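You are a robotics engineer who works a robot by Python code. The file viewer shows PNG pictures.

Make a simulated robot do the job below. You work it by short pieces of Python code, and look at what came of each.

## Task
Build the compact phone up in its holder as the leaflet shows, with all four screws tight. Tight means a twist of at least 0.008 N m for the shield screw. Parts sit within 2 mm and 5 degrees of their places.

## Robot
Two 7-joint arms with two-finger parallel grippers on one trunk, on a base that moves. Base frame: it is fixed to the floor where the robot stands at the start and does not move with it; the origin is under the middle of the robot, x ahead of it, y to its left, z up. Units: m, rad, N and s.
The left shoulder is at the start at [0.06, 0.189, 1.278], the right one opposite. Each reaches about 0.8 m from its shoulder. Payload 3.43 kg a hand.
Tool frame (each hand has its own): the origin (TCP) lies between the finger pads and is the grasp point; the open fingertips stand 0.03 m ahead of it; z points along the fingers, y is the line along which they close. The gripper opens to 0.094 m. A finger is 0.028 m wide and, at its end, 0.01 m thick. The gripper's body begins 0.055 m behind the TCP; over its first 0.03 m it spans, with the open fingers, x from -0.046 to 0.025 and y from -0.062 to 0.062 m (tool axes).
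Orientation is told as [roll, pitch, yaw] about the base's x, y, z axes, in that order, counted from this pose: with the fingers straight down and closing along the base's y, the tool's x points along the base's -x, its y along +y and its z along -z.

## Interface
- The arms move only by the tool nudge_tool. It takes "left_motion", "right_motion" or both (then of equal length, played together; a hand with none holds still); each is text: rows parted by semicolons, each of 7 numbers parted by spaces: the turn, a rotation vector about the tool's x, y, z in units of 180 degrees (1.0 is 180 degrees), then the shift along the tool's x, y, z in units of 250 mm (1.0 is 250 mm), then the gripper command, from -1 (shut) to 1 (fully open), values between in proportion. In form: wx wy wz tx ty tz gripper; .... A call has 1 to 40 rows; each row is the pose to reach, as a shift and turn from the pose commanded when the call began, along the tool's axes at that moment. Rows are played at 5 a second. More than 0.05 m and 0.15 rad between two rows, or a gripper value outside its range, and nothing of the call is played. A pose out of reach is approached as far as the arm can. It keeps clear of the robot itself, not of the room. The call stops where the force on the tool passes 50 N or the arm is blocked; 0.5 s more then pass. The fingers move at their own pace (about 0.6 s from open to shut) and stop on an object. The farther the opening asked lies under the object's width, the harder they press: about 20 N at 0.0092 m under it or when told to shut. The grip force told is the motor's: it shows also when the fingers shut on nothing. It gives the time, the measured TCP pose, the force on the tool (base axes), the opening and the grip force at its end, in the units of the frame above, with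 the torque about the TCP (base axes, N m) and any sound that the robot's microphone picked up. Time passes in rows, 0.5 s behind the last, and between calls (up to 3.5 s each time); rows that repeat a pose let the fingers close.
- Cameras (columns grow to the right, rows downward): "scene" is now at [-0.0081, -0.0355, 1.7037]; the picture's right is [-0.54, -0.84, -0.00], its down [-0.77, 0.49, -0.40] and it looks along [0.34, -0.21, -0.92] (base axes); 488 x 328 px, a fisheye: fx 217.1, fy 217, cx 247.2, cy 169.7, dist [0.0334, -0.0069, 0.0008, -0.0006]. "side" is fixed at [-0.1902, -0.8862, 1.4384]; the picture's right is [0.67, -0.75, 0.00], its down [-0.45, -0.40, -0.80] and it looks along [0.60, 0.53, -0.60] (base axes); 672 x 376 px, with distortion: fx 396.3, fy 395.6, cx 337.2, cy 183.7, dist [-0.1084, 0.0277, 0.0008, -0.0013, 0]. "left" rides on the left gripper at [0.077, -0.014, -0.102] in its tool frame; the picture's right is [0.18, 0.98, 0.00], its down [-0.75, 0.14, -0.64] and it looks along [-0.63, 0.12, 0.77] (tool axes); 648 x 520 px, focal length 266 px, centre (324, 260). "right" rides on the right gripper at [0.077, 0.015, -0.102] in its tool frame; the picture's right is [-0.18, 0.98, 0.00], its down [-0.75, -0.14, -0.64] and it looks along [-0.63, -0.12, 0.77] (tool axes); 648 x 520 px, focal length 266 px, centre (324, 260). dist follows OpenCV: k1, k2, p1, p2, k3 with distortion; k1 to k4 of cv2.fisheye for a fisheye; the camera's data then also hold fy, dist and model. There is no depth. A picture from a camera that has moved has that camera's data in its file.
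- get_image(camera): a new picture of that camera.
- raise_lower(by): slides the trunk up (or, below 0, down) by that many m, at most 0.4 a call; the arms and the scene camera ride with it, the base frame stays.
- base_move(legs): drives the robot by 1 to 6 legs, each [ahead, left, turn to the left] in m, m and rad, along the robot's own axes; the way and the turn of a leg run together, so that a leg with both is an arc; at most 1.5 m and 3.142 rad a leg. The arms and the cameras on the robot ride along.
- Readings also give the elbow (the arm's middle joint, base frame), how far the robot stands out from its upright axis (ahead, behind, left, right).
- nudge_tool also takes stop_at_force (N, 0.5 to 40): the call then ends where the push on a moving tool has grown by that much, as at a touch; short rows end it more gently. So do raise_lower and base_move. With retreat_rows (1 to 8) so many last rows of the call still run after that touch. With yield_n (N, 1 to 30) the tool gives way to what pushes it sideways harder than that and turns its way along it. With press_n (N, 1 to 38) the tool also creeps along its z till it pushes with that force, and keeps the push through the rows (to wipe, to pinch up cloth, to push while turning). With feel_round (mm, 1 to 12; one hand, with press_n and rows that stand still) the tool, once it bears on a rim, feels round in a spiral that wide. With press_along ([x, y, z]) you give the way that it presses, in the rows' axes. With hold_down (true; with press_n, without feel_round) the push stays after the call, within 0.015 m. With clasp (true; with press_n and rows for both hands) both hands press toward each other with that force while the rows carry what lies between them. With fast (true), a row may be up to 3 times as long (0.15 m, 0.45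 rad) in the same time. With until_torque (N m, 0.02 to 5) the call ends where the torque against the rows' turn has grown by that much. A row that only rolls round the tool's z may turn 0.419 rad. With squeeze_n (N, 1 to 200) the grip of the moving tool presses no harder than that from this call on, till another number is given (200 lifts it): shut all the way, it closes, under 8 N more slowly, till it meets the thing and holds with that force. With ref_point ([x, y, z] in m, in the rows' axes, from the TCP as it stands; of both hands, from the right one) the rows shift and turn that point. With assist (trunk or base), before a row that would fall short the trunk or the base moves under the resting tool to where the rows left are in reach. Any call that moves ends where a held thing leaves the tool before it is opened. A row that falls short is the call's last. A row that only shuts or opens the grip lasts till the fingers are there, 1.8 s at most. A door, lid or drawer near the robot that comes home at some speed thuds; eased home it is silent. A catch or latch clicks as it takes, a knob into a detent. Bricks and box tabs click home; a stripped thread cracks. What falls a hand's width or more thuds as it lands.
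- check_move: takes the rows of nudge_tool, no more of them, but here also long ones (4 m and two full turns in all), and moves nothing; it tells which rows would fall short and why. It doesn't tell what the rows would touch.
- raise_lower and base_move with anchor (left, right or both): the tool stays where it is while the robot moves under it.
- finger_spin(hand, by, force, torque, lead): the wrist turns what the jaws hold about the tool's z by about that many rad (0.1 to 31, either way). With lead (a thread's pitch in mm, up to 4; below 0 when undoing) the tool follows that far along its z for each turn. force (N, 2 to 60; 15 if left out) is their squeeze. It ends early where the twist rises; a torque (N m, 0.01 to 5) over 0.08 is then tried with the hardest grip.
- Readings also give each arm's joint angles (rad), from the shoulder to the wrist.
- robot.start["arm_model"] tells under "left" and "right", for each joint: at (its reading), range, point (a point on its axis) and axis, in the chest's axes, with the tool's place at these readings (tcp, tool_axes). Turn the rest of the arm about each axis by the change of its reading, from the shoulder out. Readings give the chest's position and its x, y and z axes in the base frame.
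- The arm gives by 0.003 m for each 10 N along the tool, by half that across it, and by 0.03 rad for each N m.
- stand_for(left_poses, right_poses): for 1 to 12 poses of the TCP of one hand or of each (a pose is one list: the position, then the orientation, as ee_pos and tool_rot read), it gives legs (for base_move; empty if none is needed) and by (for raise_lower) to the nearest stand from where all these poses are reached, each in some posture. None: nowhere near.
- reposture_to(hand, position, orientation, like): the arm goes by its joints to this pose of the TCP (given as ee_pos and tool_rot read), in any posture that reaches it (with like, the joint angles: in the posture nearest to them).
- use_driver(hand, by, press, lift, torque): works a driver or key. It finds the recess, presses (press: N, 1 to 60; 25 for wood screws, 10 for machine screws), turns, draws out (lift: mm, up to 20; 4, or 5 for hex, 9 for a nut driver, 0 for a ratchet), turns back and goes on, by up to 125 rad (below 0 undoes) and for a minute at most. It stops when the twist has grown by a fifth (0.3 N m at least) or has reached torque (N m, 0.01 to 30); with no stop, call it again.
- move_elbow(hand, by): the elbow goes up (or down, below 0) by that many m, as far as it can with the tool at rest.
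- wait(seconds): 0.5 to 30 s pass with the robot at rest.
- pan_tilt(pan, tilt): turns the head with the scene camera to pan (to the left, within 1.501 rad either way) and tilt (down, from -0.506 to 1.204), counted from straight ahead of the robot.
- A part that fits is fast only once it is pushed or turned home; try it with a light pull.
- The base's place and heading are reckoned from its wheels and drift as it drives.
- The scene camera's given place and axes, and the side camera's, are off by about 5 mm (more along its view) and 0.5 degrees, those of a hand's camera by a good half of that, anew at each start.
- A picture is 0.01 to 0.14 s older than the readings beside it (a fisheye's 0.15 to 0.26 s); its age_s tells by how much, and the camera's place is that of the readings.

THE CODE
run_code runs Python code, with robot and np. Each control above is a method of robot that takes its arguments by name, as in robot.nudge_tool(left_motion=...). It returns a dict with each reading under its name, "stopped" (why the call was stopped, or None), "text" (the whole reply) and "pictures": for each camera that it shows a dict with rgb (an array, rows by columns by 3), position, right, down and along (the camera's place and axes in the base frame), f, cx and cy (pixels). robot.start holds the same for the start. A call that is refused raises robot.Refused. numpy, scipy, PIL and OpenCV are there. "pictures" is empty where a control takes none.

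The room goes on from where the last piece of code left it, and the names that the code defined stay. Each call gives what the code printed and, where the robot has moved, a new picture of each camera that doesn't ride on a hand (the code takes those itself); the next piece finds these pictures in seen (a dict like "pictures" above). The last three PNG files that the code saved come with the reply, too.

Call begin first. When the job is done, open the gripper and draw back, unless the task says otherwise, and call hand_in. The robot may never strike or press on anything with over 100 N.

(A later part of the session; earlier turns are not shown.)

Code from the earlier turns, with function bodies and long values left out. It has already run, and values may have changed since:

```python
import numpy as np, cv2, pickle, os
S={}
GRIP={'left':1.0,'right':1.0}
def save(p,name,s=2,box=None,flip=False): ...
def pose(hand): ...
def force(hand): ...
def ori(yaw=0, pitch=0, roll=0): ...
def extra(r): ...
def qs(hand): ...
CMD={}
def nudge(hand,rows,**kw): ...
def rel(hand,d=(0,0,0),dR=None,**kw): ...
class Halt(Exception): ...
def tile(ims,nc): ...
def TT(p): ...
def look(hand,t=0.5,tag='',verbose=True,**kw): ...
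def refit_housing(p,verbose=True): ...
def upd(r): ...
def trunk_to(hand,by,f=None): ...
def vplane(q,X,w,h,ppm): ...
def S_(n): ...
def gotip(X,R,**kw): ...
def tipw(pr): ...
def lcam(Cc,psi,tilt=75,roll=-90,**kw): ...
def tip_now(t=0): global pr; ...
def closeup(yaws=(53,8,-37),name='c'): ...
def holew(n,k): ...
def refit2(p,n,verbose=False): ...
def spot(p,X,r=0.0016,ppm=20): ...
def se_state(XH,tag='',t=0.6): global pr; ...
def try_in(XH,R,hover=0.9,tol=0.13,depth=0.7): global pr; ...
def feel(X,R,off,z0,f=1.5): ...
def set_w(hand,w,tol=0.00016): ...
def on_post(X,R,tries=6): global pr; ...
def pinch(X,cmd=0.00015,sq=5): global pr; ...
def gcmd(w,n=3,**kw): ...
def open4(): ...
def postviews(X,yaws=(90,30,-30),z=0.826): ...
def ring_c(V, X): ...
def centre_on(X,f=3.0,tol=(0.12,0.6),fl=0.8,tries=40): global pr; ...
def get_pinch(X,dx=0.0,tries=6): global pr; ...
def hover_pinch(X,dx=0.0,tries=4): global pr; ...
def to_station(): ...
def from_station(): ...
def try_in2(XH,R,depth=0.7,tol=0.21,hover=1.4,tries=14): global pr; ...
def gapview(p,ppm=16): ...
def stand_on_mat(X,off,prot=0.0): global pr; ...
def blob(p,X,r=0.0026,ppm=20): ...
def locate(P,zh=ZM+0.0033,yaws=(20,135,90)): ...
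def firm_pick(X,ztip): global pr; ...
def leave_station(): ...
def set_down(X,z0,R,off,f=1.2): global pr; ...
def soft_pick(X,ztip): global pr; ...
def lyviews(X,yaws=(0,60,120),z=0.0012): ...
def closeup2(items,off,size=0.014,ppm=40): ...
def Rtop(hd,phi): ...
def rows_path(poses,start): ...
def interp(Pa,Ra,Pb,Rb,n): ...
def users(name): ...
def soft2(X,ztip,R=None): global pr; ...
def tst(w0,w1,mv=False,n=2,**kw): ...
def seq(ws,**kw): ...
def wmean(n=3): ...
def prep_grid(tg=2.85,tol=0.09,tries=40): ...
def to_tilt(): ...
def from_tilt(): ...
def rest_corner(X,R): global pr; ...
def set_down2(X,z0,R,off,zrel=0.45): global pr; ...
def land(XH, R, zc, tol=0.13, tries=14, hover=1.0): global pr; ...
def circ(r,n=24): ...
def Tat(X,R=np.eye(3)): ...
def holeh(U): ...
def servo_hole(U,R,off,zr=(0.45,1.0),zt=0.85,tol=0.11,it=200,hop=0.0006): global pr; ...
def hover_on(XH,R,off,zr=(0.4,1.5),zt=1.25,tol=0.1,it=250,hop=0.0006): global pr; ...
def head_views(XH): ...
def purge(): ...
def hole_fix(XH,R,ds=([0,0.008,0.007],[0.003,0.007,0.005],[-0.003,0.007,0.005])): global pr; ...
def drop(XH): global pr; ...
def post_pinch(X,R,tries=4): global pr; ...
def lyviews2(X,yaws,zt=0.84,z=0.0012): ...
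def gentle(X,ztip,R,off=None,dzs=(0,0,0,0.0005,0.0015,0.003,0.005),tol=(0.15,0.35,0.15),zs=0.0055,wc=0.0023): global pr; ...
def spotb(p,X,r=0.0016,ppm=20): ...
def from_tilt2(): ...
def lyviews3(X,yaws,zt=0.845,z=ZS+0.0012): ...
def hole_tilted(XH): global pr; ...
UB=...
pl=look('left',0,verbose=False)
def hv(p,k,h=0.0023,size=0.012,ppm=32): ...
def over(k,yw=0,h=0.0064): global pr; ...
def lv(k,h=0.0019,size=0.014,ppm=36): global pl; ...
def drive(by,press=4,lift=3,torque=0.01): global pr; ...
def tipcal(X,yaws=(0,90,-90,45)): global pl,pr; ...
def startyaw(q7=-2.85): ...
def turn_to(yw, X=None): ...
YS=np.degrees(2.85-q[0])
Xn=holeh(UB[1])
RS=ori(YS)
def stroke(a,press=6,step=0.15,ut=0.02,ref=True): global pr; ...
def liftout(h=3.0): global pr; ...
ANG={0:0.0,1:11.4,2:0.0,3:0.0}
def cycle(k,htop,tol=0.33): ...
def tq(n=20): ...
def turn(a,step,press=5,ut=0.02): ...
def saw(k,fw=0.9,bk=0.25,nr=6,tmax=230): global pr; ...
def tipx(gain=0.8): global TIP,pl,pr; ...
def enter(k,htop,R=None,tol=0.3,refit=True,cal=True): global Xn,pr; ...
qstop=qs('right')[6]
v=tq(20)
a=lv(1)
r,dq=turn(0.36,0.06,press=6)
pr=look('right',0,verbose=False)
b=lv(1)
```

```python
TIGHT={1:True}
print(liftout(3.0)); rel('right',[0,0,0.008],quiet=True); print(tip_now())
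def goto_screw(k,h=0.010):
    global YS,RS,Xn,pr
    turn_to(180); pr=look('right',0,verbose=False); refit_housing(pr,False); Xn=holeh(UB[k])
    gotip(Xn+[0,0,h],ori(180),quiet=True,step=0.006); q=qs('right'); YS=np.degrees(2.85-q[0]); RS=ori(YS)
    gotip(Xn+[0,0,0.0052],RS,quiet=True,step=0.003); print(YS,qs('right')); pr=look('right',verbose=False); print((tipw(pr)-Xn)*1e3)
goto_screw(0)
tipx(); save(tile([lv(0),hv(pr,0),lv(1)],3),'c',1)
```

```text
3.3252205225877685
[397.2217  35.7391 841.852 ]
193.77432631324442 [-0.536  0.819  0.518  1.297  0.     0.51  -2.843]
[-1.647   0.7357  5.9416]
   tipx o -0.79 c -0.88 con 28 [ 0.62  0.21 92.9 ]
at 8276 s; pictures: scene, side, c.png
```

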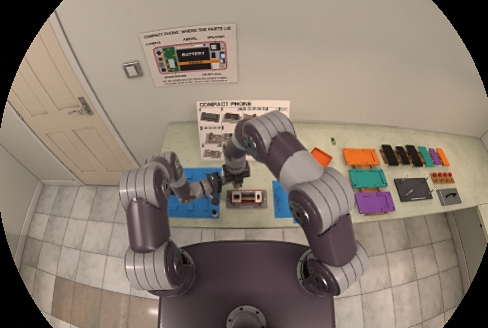

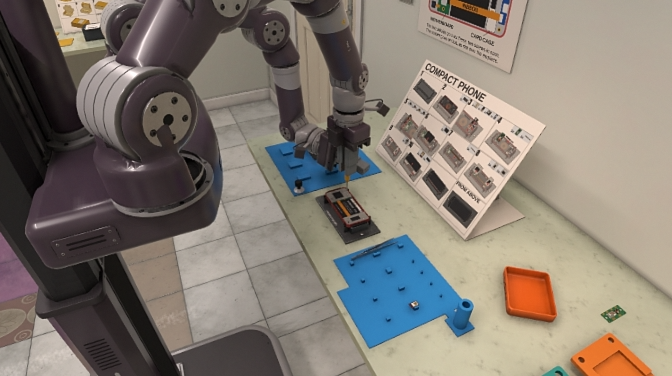

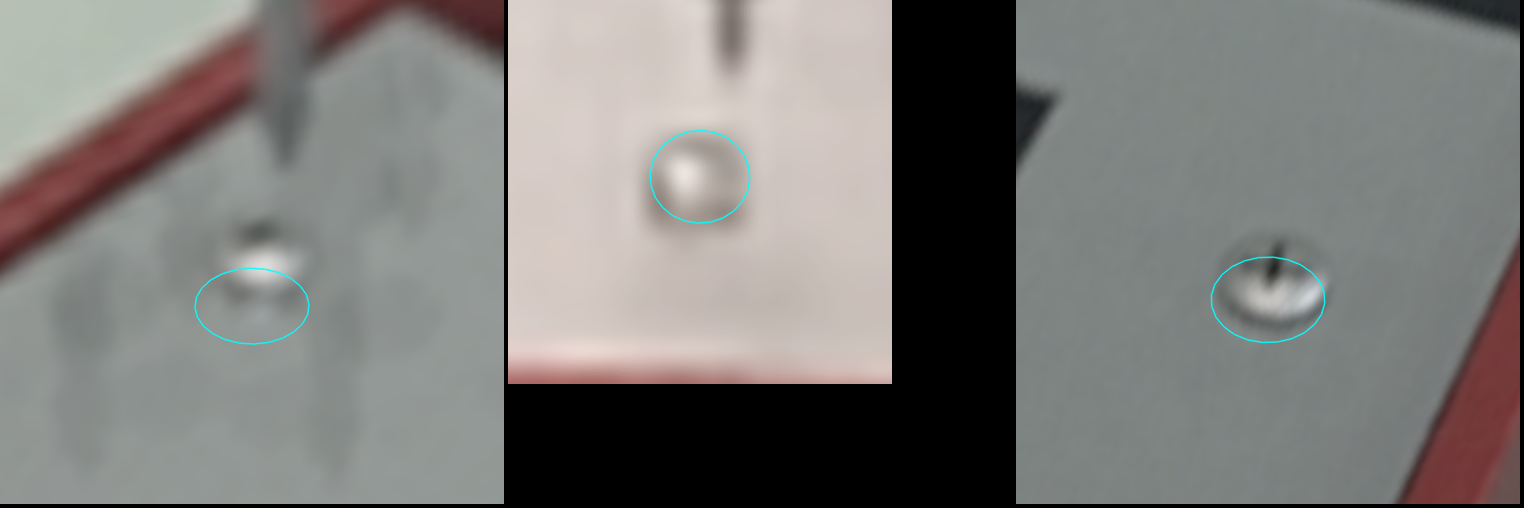

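```python
TIP=np.array([-0.00015,0.00021,0.0929])
def tipx(gain=0.6):
    global pr,pl,TIP
    pl=look('left',0,verbose=False); T=TT(pr); Xc=(T@np.r_[TIP[:2],TIP[2]-0.0022,1])[:3]
    A,ex=vplane(pl,Xc,0.0044,0.0016,20); A=A.astype(float); a=A.mean(0)[:,1]; red=(A[...,0]-A[...,1]).max()
    bg=np.linspace(a[:10].mean(),a[-10:].mean(),len(a)); d=bg-a; con=d.max(); d=np.clip(d-0.35*d.max(),0,None); o=((d*np.arange(len(a))).sum()/d.sum()-(len(a)-1)/2)/20
    c=(T[:3,:3].T@ex)[0]; ok=abs(c)>0.6 and abs(o)<1.1 and con>10 and red<12 and abs(bg[0]-bg[-1])<con
    if ok: TIP=TIP+np.r_[gain*o/c/1e3,0,0]
    print('   tipx o %.2f c %.2f con %.0f red %.0f'%(o,c,con,red),ok,np.round(TIP*1e3,2)); return o
e,F=enter(0,2.1,cal=False); a=lv(0); save(a,'c',1)
```

```text
servo_pt it 10 ok err [0.13 0.15 0.49] F [ 0.2  0.3 -0.1]
   down [ 0.51 -0.11  0.91] [-0.1   0.32  0.47]
   down [ 0.53 -0.14  0.88] [-0.42  0.16  0.83]
at 8285 s; pictures: scene, side, c.png
```

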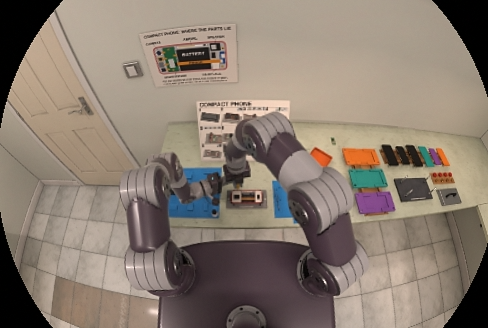

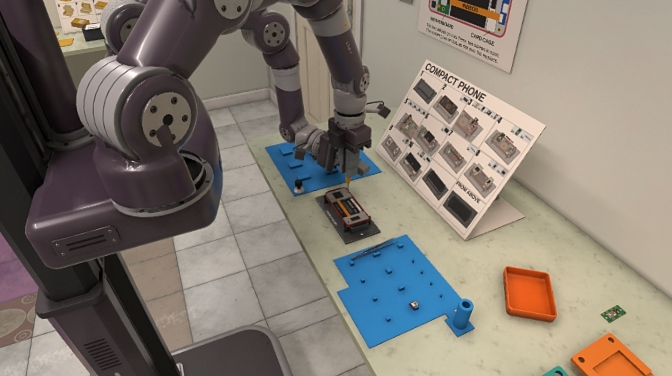

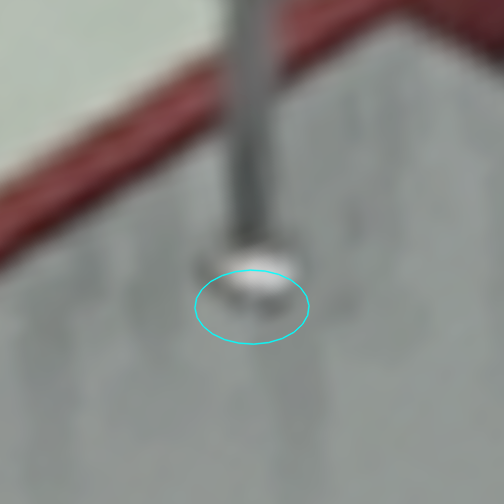

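```python
def fast(k,step=0.15):
    for j in range(2):
        a_=min(2.86,2.88-qs('right')[6]); r,dq,e=stroke(a_,press=5,step=step); ANG[k]+=dq
        if r['stopped']: raise Halt('torque stop')
        if np.hypot(*e[:2])>1.6: raise Halt('off')
    return e
ims=[a]
e=fast(0); ims.append(lv(0))
e,F=cycle(0,e[2]+1.1,tol=0.3); ims.append(lv(0))
save(tile(ims,4),'c',1)
if np.hypot(*e[:2])<0.75: e=fast(0); ims.append(lv(0))
save(tile(ims,4),'c',1); print(ANG)
```

```text
stroke 2.85 tip [ 0.32 -0.31  0.74] F [-0.6  0.6  5.3] T [0.03, 0.02, 0.06] stop None [] 23s
   stroke 2.88 tip [ 1.   -0.02  0.59] F [-0.6  0.4  6.2] T [0.07, 0.06, -0.03] stop None [] 25s
   tipx o -0.86 c -0.86 con 20 red 56 False [-0.15  0.21 92.9 ]
  servo_pt it 3 ok err [ 0.3  -0.09  0.25] F [-0.6  0.1  0.1]
   down [-0.35 -0.34  0.96] [-0.42  0.35  2.6 ]
   entered 45s q7 -2.871
   stroke 2.87 tip [-0.26 -0.19  0.89] F [-0.2  0.1  3.9] T [0.01, 0.05, 0.03] stop None [] 25s
   stroke 2.86 tip [ 0.14 -0.09  0.54] F [-0.4 -0.3  3.9] T [0.02, 0.04, -0.02] stop None [] 24s
{0: np.float64(11.453999999999999), 1: np.float64(26.73899999999999), 2: 0.0, 3: 0.0}
at 8317 s; pictures: scene, side
```

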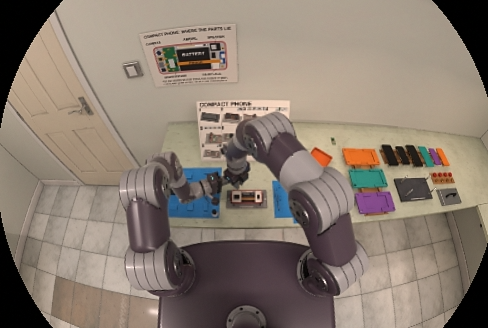

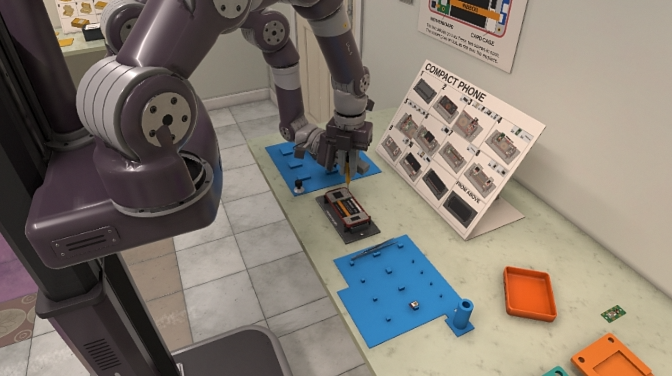

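```python
print([i.shape for i in ims]); save(tile(ims,2),'b',1)
```

```text
[(504, 504, 3), (504, 504, 3), (504, 504, 3), (504, 504, 3)]
at 8317 s; pictures: b.png
```

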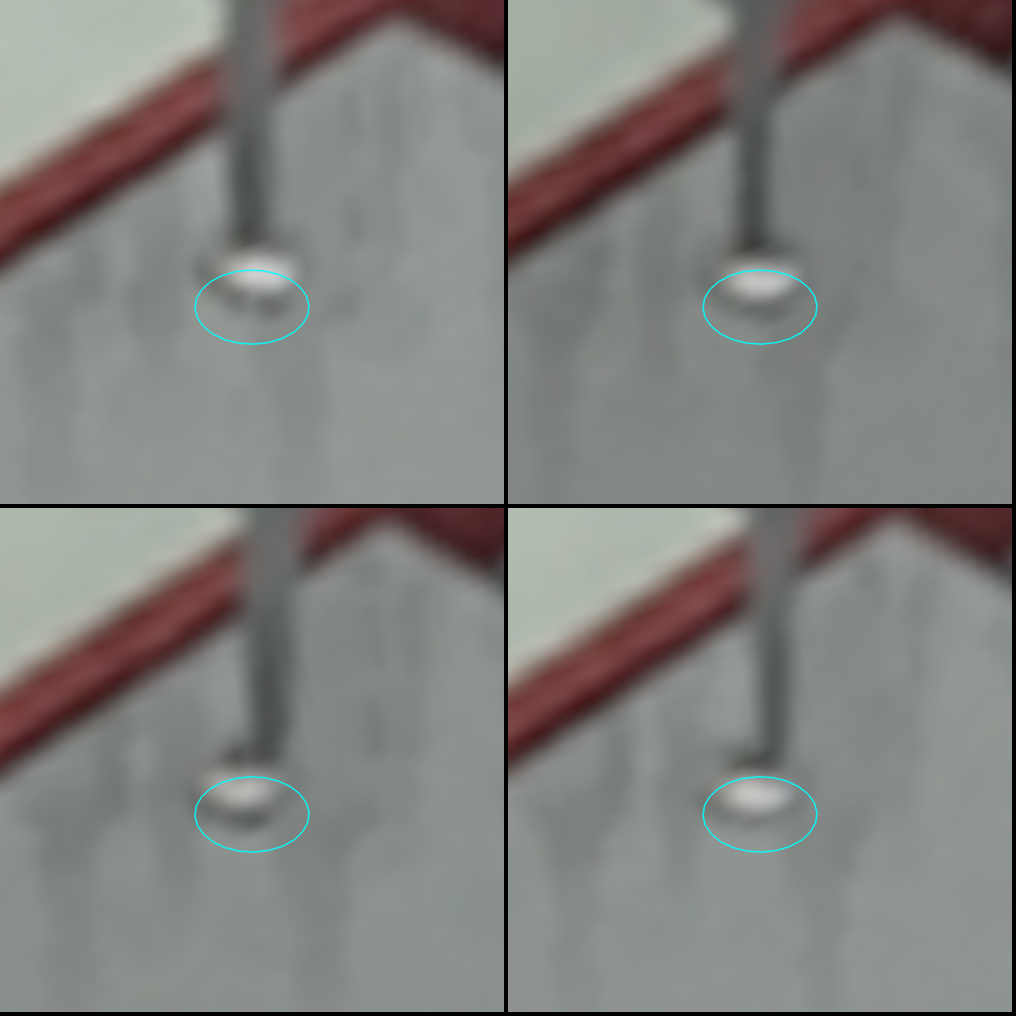

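```python
e,F=cycle(0,1.1,tol=0.27); ims=[lv(0)]
if np.hypot(*e[:2])<0.75: e=fast(0); ims.append(lv(0))
save(tile(ims,2),'b',1); print(ANG)
```

```text
tipx o 0.54 c -0.87 con 49 red 3 True [-0.52  0.21 92.9 ]
  servo_pt it 8 ok err [0.   0.12 0.36] F [-0.  -0.7 -0.4]
   down [-0.72  0.47  0.71] [-0.62 -0.15  3.42]
   entered 57s q7 -2.848
{0: np.float64(11.453999999999999), 1: np.float64(26.73899999999999), 2: 0.0, 3: 0.0}
at 8335 s; pictures: scene, side, b.png
```

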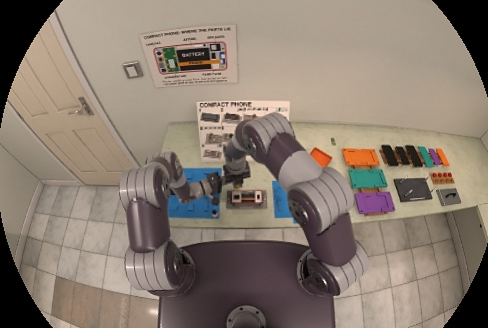

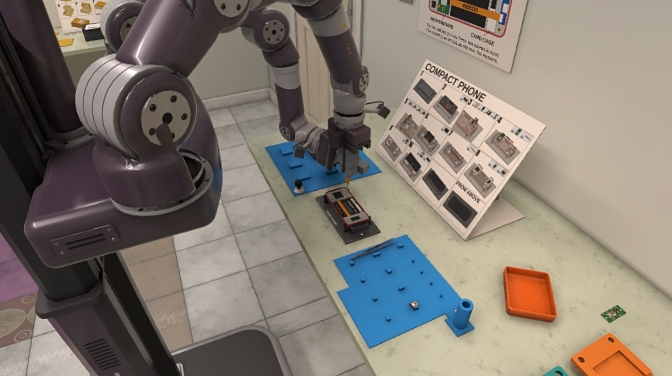

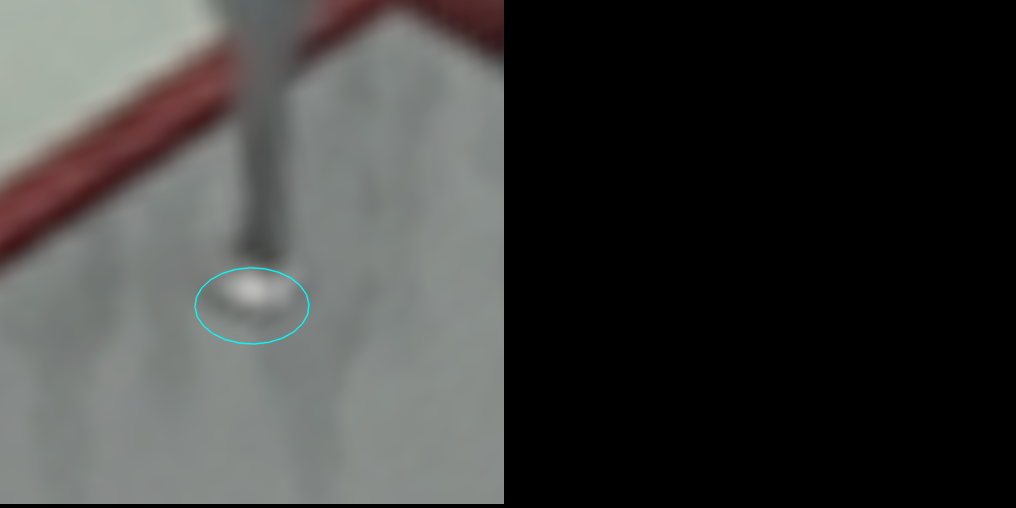

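```python
def centre(tol=0.42,it=4):
    global pr
    for j in range(it+1):
        e=(tipw(pr)-Xn)*1e3
        if np.hypot(*e[:2])<tol or j==it: break
        c,Rc=CMD['right']; d=Rc.T@np.r_[-e[:2]*0.9,0]/1e3/0.25
        r=nudge('right',[np.r_[0,0,0,d*f,GRIP['right']] for f in (0.5,1,1)],press_n=2)
        pr=look('right',0,verbose=False); print('   centre',np.round((tipw(pr)-Xn)*1e3,2),np.round(force('right'),1))
    return e
e=centre(); ims=[lv(0)]
if np.hypot(*e[:2])<0.6: e=fast(0); ims.append(lv(0))
save(tile(ims,2),'b',1); print(ANG)
```

```text
centre [0.27 0.08 0.59] [-0.8 -0.4  1.2]
   stroke 2.86 tip [ 0.11 -0.25  0.02] F [-0.8 -0.4  5. ] T [0.03, 0.05, 0.02] stop None [] 23s
   stroke 2.85 tip [ 1.13  0.42 -0.38] F [-0.3  0.5  4.3] T [0.04, 0.03, 0.0] stop None [] 23s
{0: np.float64(17.162999999999997), 1: np.float64(26.73899999999999), 2: 0.0, 3: 0.0}
at 8345 s; pictures: scene, side, b.png
```

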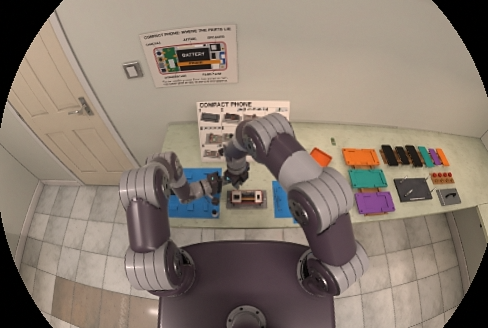

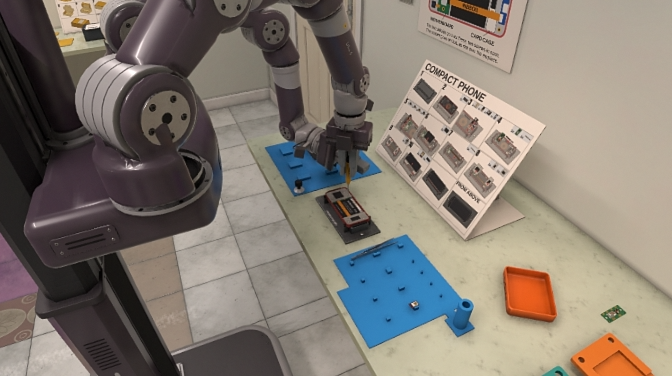

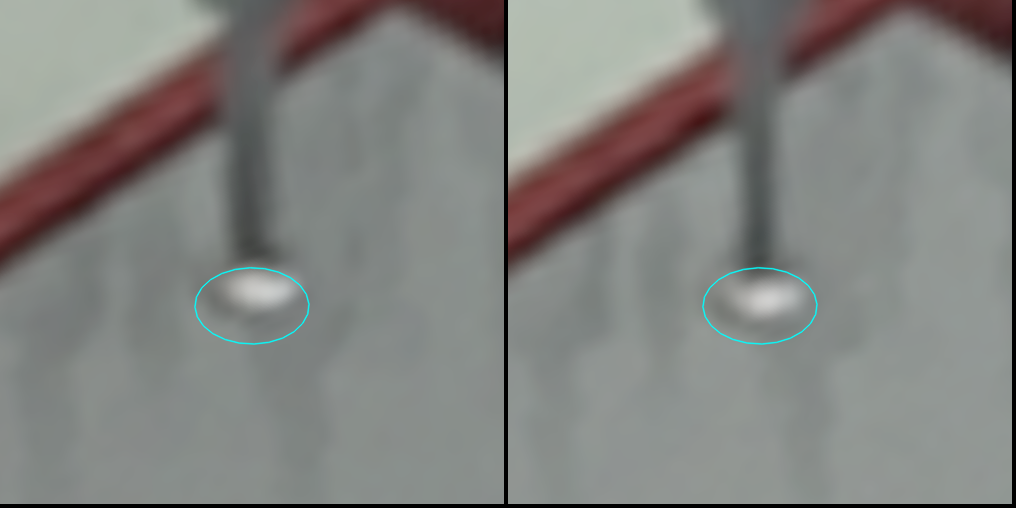

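```python
def slow(k):
    global pr
    hits=0
    while True:
        room=2.88-qs('right')[6]
        if room<0.3: return 'end of wrist'
        a_=min(1.9 if not hits else 0.36,room); r,dq=turn(a_,0.06,press=6); ANG[k]+=dq
        pr=look('right',0,verbose=False); e=(tipw(pr)-Xn)*1e3
        print('  slow %.2f ang %.2f'%(dq,ANG[k]),'tip',np.round(e,2),'F',np.round(force('right'),1),[x for x in extra(r) if 'torque grew' not in x])
        if r['stopped']:
            if 'torque grew' not in r['stopped']: return 'other stop'
            hits+=1
            if hits==2: TIGHT[k]=True; return 'tight'
        elif hits: hits=0; return 'not confirmed'
        if np.hypot(*e[:2])>1.7: return 'off'
        r=robot.wait(seconds=2); upd(r)
purge()
e,F=cycle(0,0.6,tol=0.3); e=centre(); ims=[lv(0)]
if np.hypot(*e[:2])<0.6: print(slow(0)); ims.append(lv(0))
save(tile(ims,2),'b',1); print(ANG)
```

```text
tipx o -0.12 c -0.87 con 55 red -2 True [-0.44  0.21 92.9 ]
  servo_pt it 6 ok err [0.13 0.19 0.06] F [-0.1 -0.1  1.1]
   down [-0.66  0.64  0.25] [-0.55 -0.08  4.92]
   entered 52s q7 -2.84
   centre [ 0.23  0.25 -0.09] [ 0.6 -0.1  0.8]
  slow 1.90 ang 19.06 tip [ 0.02 -0.24 -0.52] F [0.9 0.2 3.4] []
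  slow 1.90 ang 20.95 tip [ 0.31  0.17 -0.38] F [ 1.1 -0.1  6.3] []
  slow 1.91 ang 22.86 tip [ 0.72  0.63 -0.63] F [ 0.1 -1.3  6.2] []
end of wrist
{0: np.float64(22.862999999999996), 1: np.float64(26.73899999999999), 2: 0.0, 3: 0.0}
at 8388 s; pictures: scene, side, b.png
```

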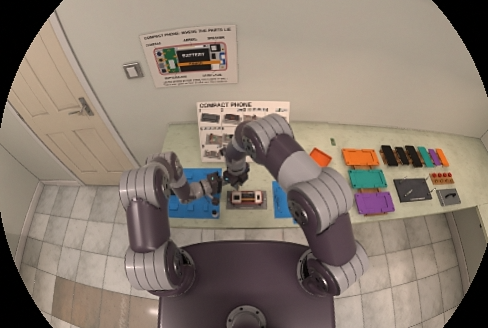

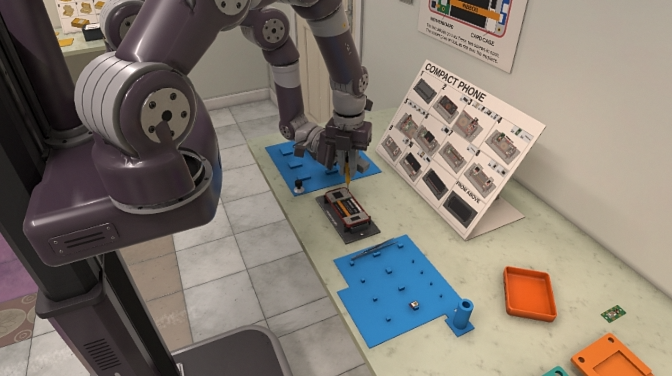

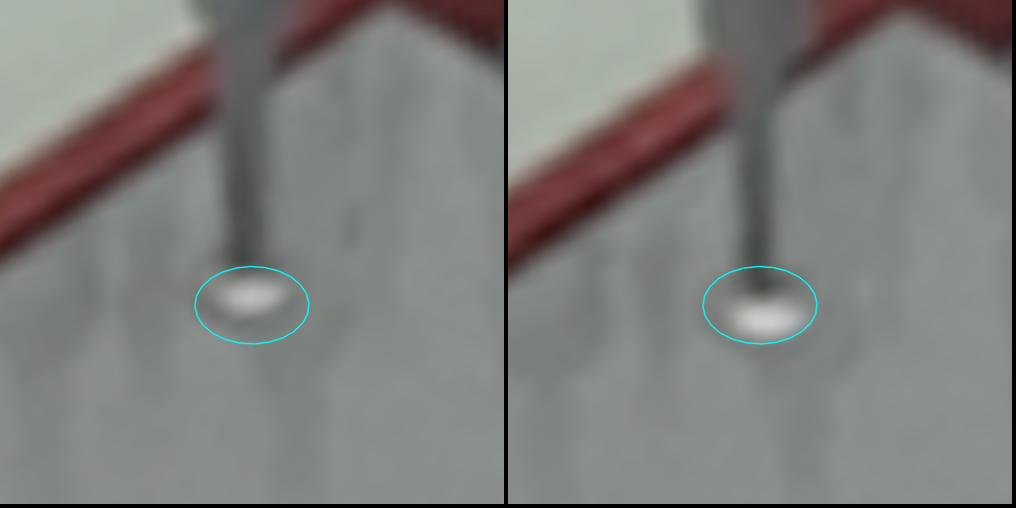

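```python
e,F=cycle(0,0.4,tol=0.3); e=centre(); ims=[lv(0)]
if np.hypot(*e[:2])<0.6: print(slow(0)); ims.append(lv(0))
save(tile(ims,2),'b',1); print(ANG)
```

```text
tipx o 0.42 c -0.87 con 56 red 0 True [-0.72  0.21 92.9 ]
  servo_pt it 1 ok err [0.02 0.19 0.52] F [ 0.8  0.2 -0.4]
   down [ 0.45 -0.02 -0.39] [ 0.29 -0.41  0.45]
   down [ 0.44  0.03 -0.48] [0.05 0.18 0.33]
   down [ 0.46 -0.05 -0.83] [0.33 0.34 1.42]
   entered 54s q7 -2.862
   centre [ 0.47 -0.02 -0.75] [1.4 0.1 3.3]
   centre [ 0.01 -0.08 -0.89] [1.9 0.9 2.9]
  slow 1.90 ang 24.76 tip [-0.1  -0.01 -0.84] F [-0.   0.3  5. ] []
  >> stopped in row 12 (right hand): the torque grew by the amount asked; the commanded pose is now the measured one
  slow 0.68 ang 25.44 tip [-0.43 -0.39 -0.81] F [0.1 0.1 0.2] []
  >> stopped in row 3 (right hand): the torque grew by the amount asked; the commanded pose is now the measured one
  slow 0.10 ang 25.54 tip [-0.13 -0.2  -0.79] F [-0.2  1.2 -0.4] []
tight
{0: np.float64(25.544999999999995), 1: np.float64(26.73899999999999), 2: 0.0, 3: 0.0}
at 8422 s; pictures: scene, side, b.png
```

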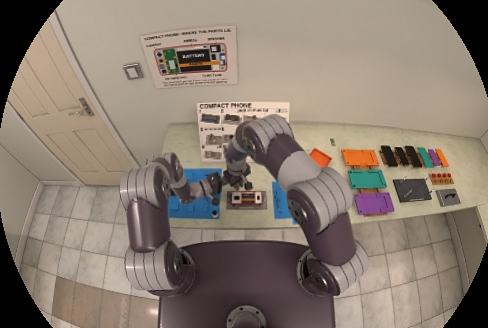

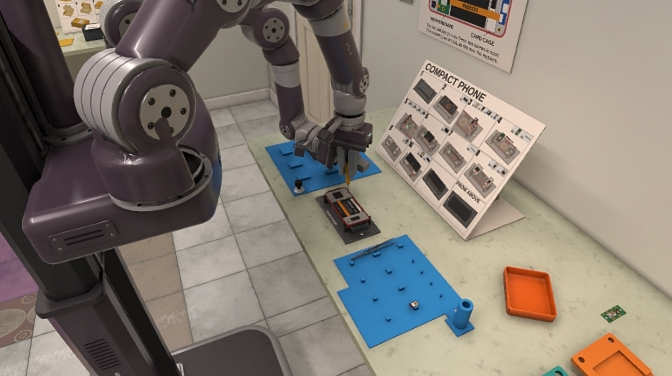

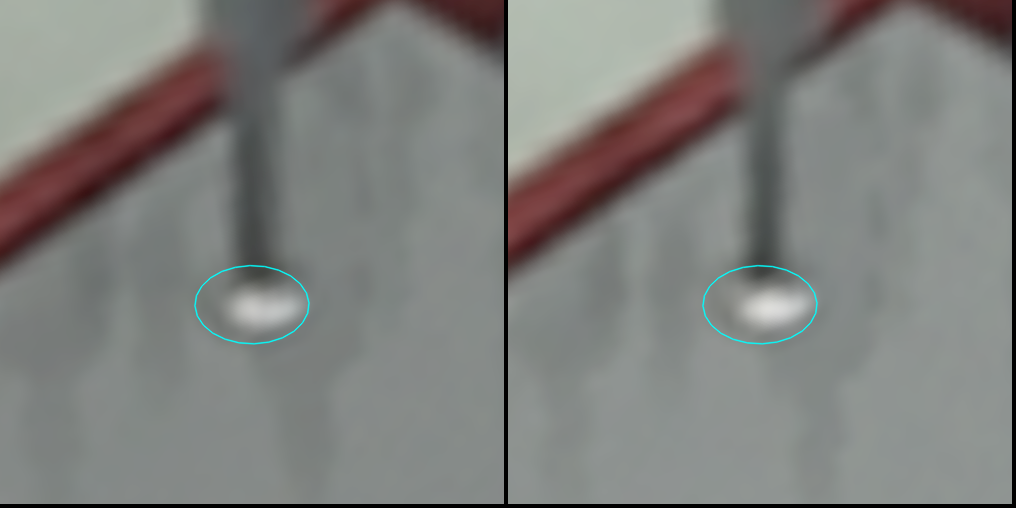

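```python
print(liftout(3.0)); rel('right',[0,0,0.010],quiet=True); print(tip_now())
print(S['chest position'],pose('left')[0],pl['position']); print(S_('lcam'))
goto_screw(3,h=0.012)
save(tile([hv(pr,3),hv(pr,2)],2),'b',1)
```

```text
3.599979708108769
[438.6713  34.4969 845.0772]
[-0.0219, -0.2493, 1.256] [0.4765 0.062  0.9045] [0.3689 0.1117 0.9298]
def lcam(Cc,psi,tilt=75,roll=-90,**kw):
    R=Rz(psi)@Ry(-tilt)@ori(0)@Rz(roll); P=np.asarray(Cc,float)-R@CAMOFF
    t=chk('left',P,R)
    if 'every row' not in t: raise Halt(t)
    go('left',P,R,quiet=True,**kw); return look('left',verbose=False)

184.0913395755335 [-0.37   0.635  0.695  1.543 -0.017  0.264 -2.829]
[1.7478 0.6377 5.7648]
at 8433 s; pictures: scene, side, b.png
```

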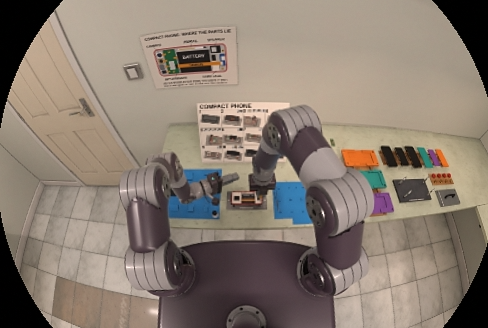

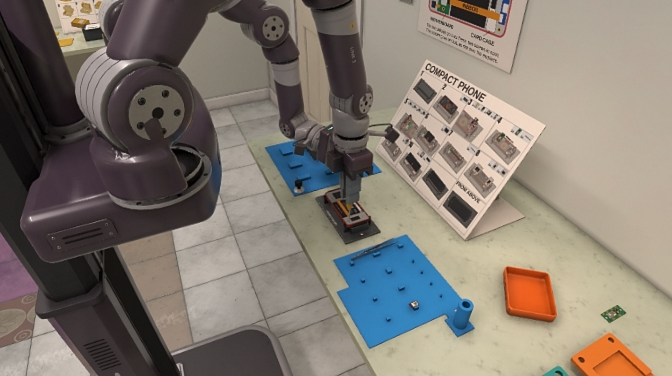

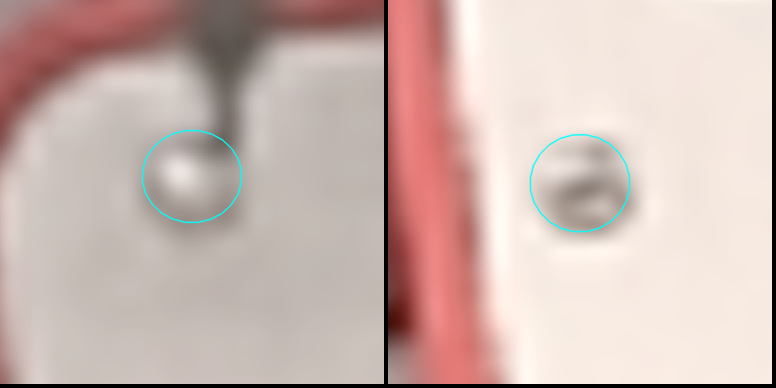

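```python
LC=(0.364,0.022,0.920)
pl=lcam((0.364,0.06,0.93),-62,tilt=80,step=0.008); pl=lcam(LC,-62,tilt=80,step=0.006); print(pl['position'],force('left'),force('right'))
pr=look('right',0,verbose=False); tipx(0)
save(tile([lv(3),lv(2)],2),'b',1); save(pl['rgb'],'c',1)
```

```text
[0.3695 0.0213 0.918 ] [ 0.8015 -0.087  -0.7   ] [-0.3267 -0.2515 -0.4   ]
   tipx o -0.91 c -0.96 con 15 red 63 False [-0.72  0.21 92.9 ]
at 8438 s; pictures: scene, side, b.png, c.png
```

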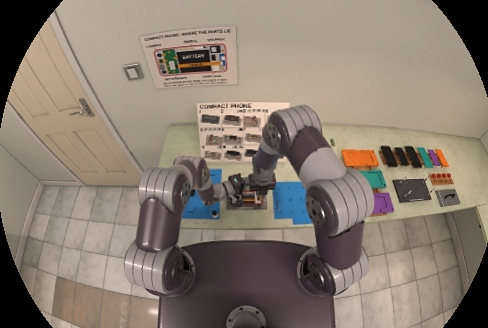

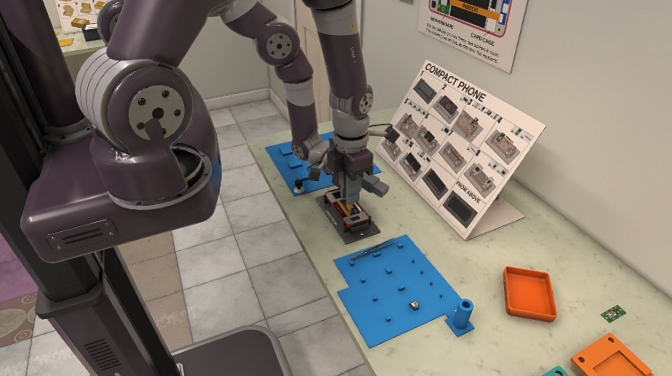

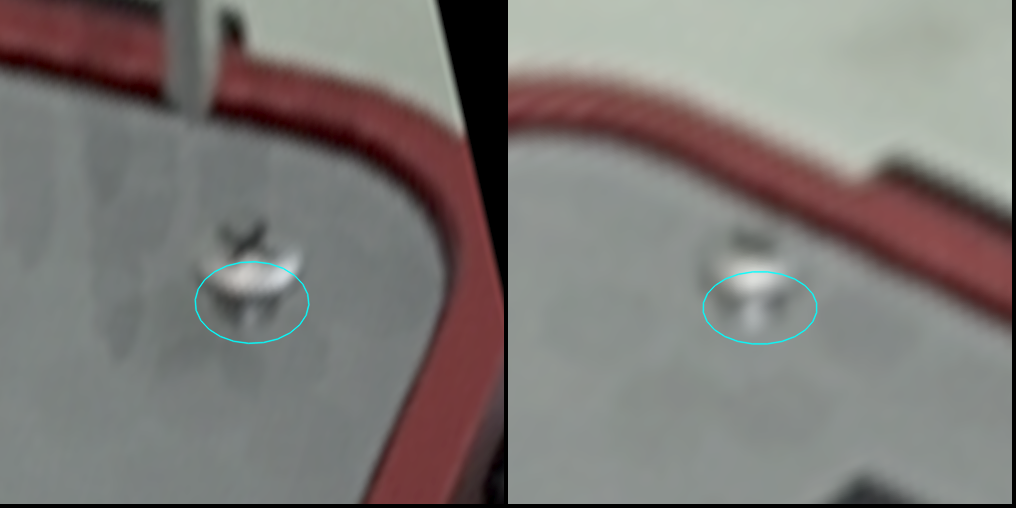

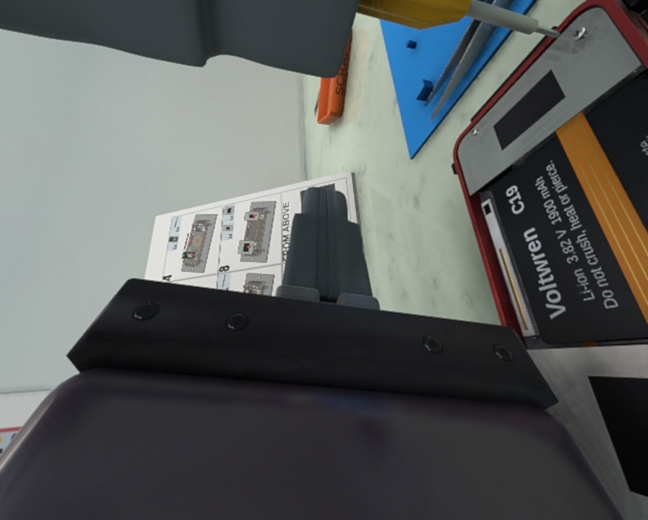

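```python
e,F=enter(3,1.9,cal=False); e=centre(0.5); ims=[lv(3)]
if np.hypot(*e[:2])<0.6 and e[2]<1.9: e=fast(3); ims.append(lv(3))
save(tile(ims,2),'b',1); print(ANG)
```

```text
servo_pt it 5 ok err [ 0.17  0.23 -0.54] F [ 0.7  0.5 -0.8]
   down [0.76 0.2  0.58] [-0.48 -0.69  1.46]
   centre [0.64 0.25 0.54] [-0.5 -1.4  1.7]
   centre [-0.08  0.34  0.64] [ 1.2 -1.3  2.2]
   stroke 2.85 tip [-0.86 -0.06  0.16] F [0.5 0.  5. ] T [-0.04, -0.05, -0.04] stop None [] 24s
   stroke 2.84 tip [-0.09  0.28  0.31] F [ 0.4 -0.2  4.1] T [-0.11, -0.04, 0.03] stop None [] 29s
{0: np.float64(25.544999999999995), 1: np.float64(26.73899999999999), 2: 0.0, 3: np.float64(5.691000000000001)}
at 8453 s; pictures: scene, side, b.png
```

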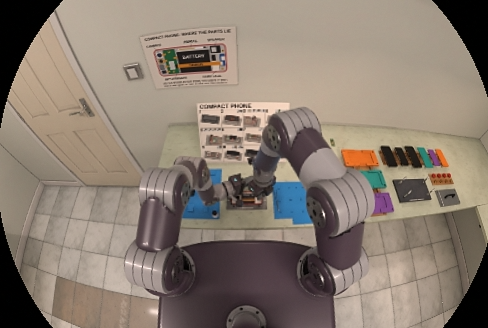

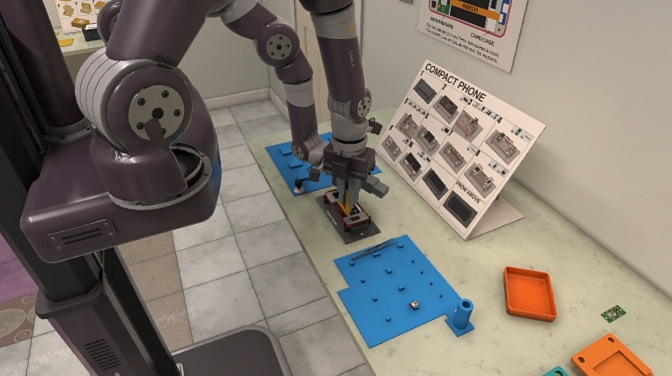

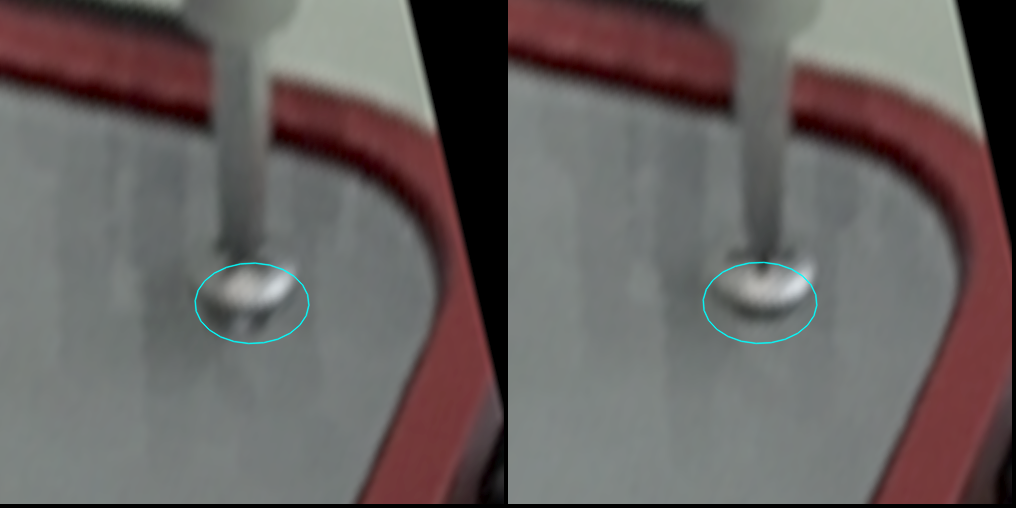

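```python
purge(); ims=[]
zr=0.3
for i in range(2):
    e,F=cycle(3,zr+0.9,tol=0.3); e=centre(0.5); ims.append(lv(3))
    if not(np.hypot(*e[:2])<0.6): break
    e=fast(3); ims.append(lv(3)); zr-=0.33
save(tile(ims,2),'b',1); print(ANG,pl['position'])
```

```text
tipx o -0.24 c -0.97 con 20 red -1 True [-0.57  0.21 92.9 ]
  servo_pt it 12 ok err [-0.3   0.14 -0.49] F [-0.5  0.6 -0.2]
   down [-0.2  -0.29  0.39] [-0.38 -0.15  0.24]
   down [ 0.32 -0.21  0.12] [-0.93 -0.12  2.27]
   entered 78s q7 -2.838
   stroke 2.85 tip [-1.   -0.76 -0.69] F [-0.4 -1.4  5.3] T [-0.05, 0.06, 0.0] stop None [] 28s
   stroke 2.86 tip [-1.2  -1.06 -1.86] F [-0.7 -0.4  4.2] T [0.01, 0.03, 0.02] stop None [] 25s
Traceback (most recent call last):
  File "code537", line 6, in <module>
    e=fast(3); ims.append(lv(3)); zr-=0.33
  File "code528", line 5, in fast
    if np.hypot(*e[:2])>1.6: raise Halt('off')
                             ^^^^^^^^^^^^^^^^^
Halt: off
at 8484 s; pictures: scene, side
```

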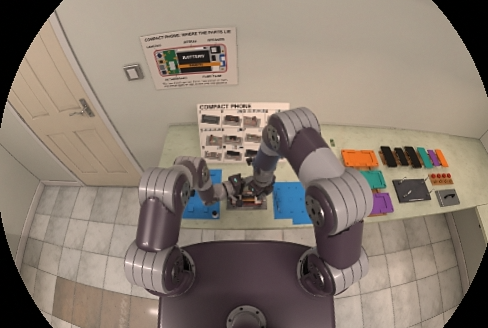

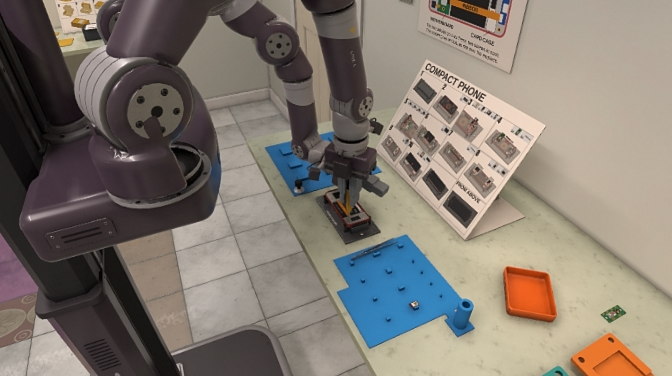

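```python
b=lv(3); pr=look('right',0,verbose=False); print((tipw(pr)-Xn)*1e3,S['right_gripper_width'],force('right'),force('left'))
save(tile([ims[0],b,lv(3,size=0.04,ppm=12.6),hv(pr,3,size=0.04,ppm=12.6)],2),'b',1); save(np.hstack([pl['rgb'],pr['rgb']]),'c',1)
```

```text
[-1.8433 -1.2598 -1.0332] 0.0127 [-0.6934 -0.4113  4.2   ] [1.1917 0.5194 0.8   ]
at 8484 s; pictures: b.png, c.png
```

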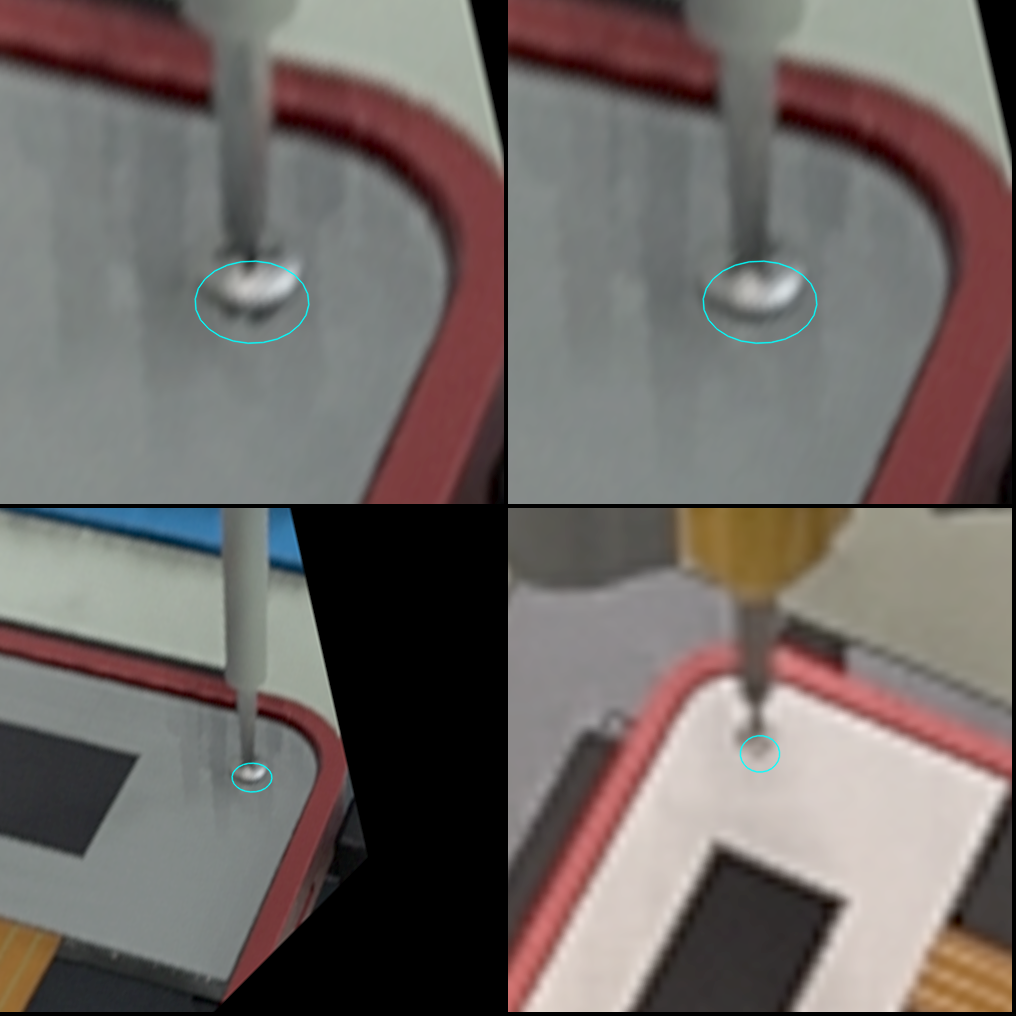

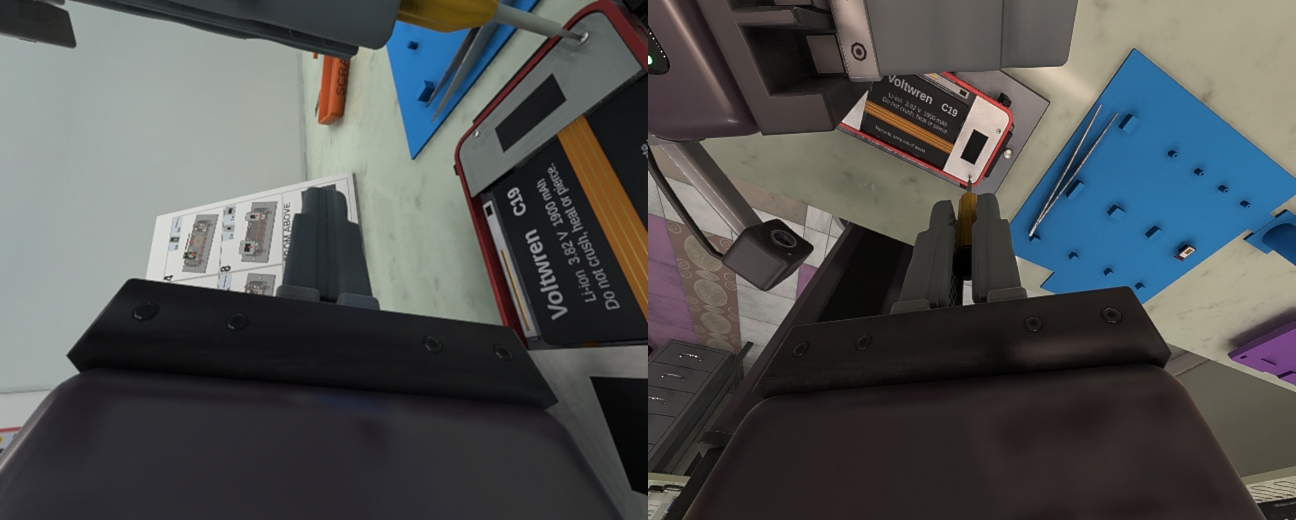

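```python
print(pr['sd'],pr['res'])
r=trunk_to('right',0.0045); print(r['stopped']); pr=look('right',verbose=False); print((tipw(pr)-Xn)*1e3,force('right')); a=lv(3)
save(a,'b',1)
```

```text
[0.0002 0.0001 0.0002] (['marble', 'marble', 'marble', 'marble', 'marble', 'marble', 'marble', 'marble', 'marble', 'marble', 'marble', 'marble', 'marble', 'marble', 'marble', 'marble', 'marble', 'marble', 'marble', 'marble', 'marble', 'marble', 'marble', 'marble', 'marble', 'marble', 'marble', 'marble', 'marble', 'marble', 'marble', 'marble', 'marble', 'marble', 'marble', 'marble', 'edge', 'edge', 'edge', 'edge'], array([ 0.3957, -1.183 ,  0.1203, -1.1814, -0.2111,  0.079 , -0.151 ,  0.1123,  0.1874, -1.3026, -0.8219,  0.0312, -0.154 , -0.929 , -0.4343,  0.0384,  0.4515,
       -0.1331, -0.1195, -1.2693,  0.6474,  0.2261, -0.6669,  0.0582,  0.426 ,  0.0014, -0.0339,  1.2452,  0.1831, -1.1822,  0.4101,  0.5155,  0.3358,  1.4246,
       -0.0312,  0.9414,  0.4563,  0.7728,  1.1328,  1.5265]))
None
[0.373  0.1513 3.1096] [ 0.1316 -0.0517 -0.2   ]
at 8485 s; pictures: scene, side, b.png
```

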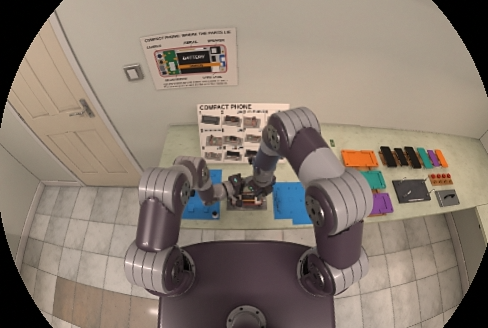

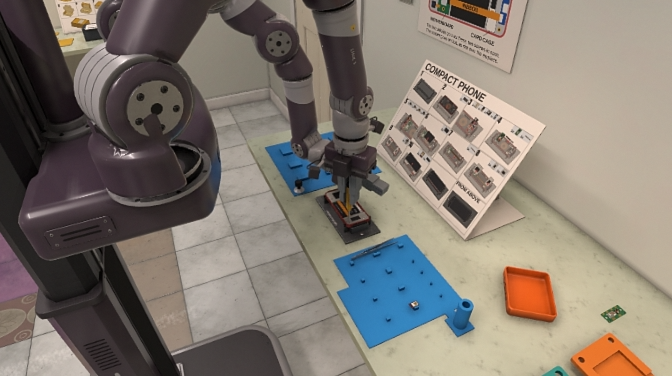

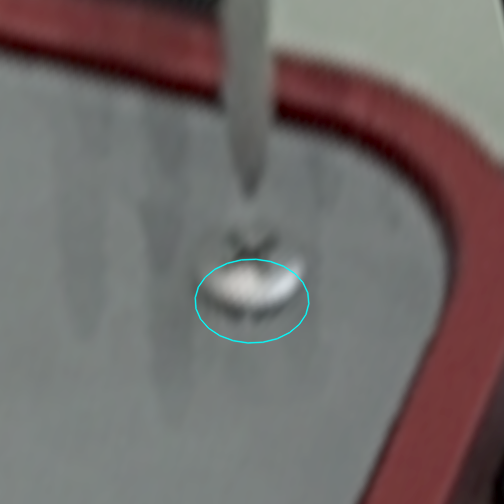

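```python
def fast(k,step=0.15):
    for j in range(2):
        a_=min(2.86,2.88-qs('right')[6]); r,dq,e=stroke(a_,press=5,step=step); ANG[k]+=dq
        if r['stopped']: raise Halt('torque stop')
    return e
def liftout(h=3.0):
    global pr
    r=trunk_to('right',0.0022+max(force('right')[2],0)*0.00025)
    for j in range(4):
        pr=look('right',0,verbose=False); z=(tipw(pr)-Xn)[2]*1e3
        if z>h-0.3 and not r['stopped']: return z
        r=trunk_to('right',max(h-z+0.3,0.6)/1e3)
    raise Halt('lift failed')
ims=[]
turn_to(YS); e,F=enter(3,0.9); e=centre(0.5); ims.append(lv(3))
if np.hypot(*e[:2])<0.6: e=fast(3); ims.append(lv(3))
save(tile(ims,2),'b',1); print(ANG,pl['position'])
```

```text
tipx o 0.74 c -0.96 con 33 red 4 True [-1.03  0.21 92.9 ]
  servo_pt it 2 ok err [0.06 0.29 0.21] F [-0.4  0.2 -0.8]
   down [-0.53  0.43  0.29] [ 0.08 -0.03  0.79]
   down [-0.55  0.14  0.11] [0.18 0.62 2.52]
   centre [-0.54  0.04  0.17] [-0.   1.1  2. ]
   centre [ 0.59 -0.44  0.33] [ 0.1 -0.4 -0.9]
   centre [ 0.16 -0.28 -0.43] [ 0.2 -0.4  1.5]
   stroke 2.86 tip [ 0.47  0.19 -0.42] F [ 1.3 -0.3  3.1] T [-0.11, -0.02, 0.01] stop None [] 24s
   stroke 2.86 tip [ 0.59  0.18 -0.76] F [-0.8 -0.6  3. ] T [-0.03, 0.01, 0.02] stop None [] 26s
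{0: np.float64(25.544999999999995), 1: np.float64(26.73899999999999), 2: 0.0, 3: np.float64(17.130000000000003)} [0.3697 0.0212 0.9204]
at 8510 s; pictures: scene, side, b.png
```

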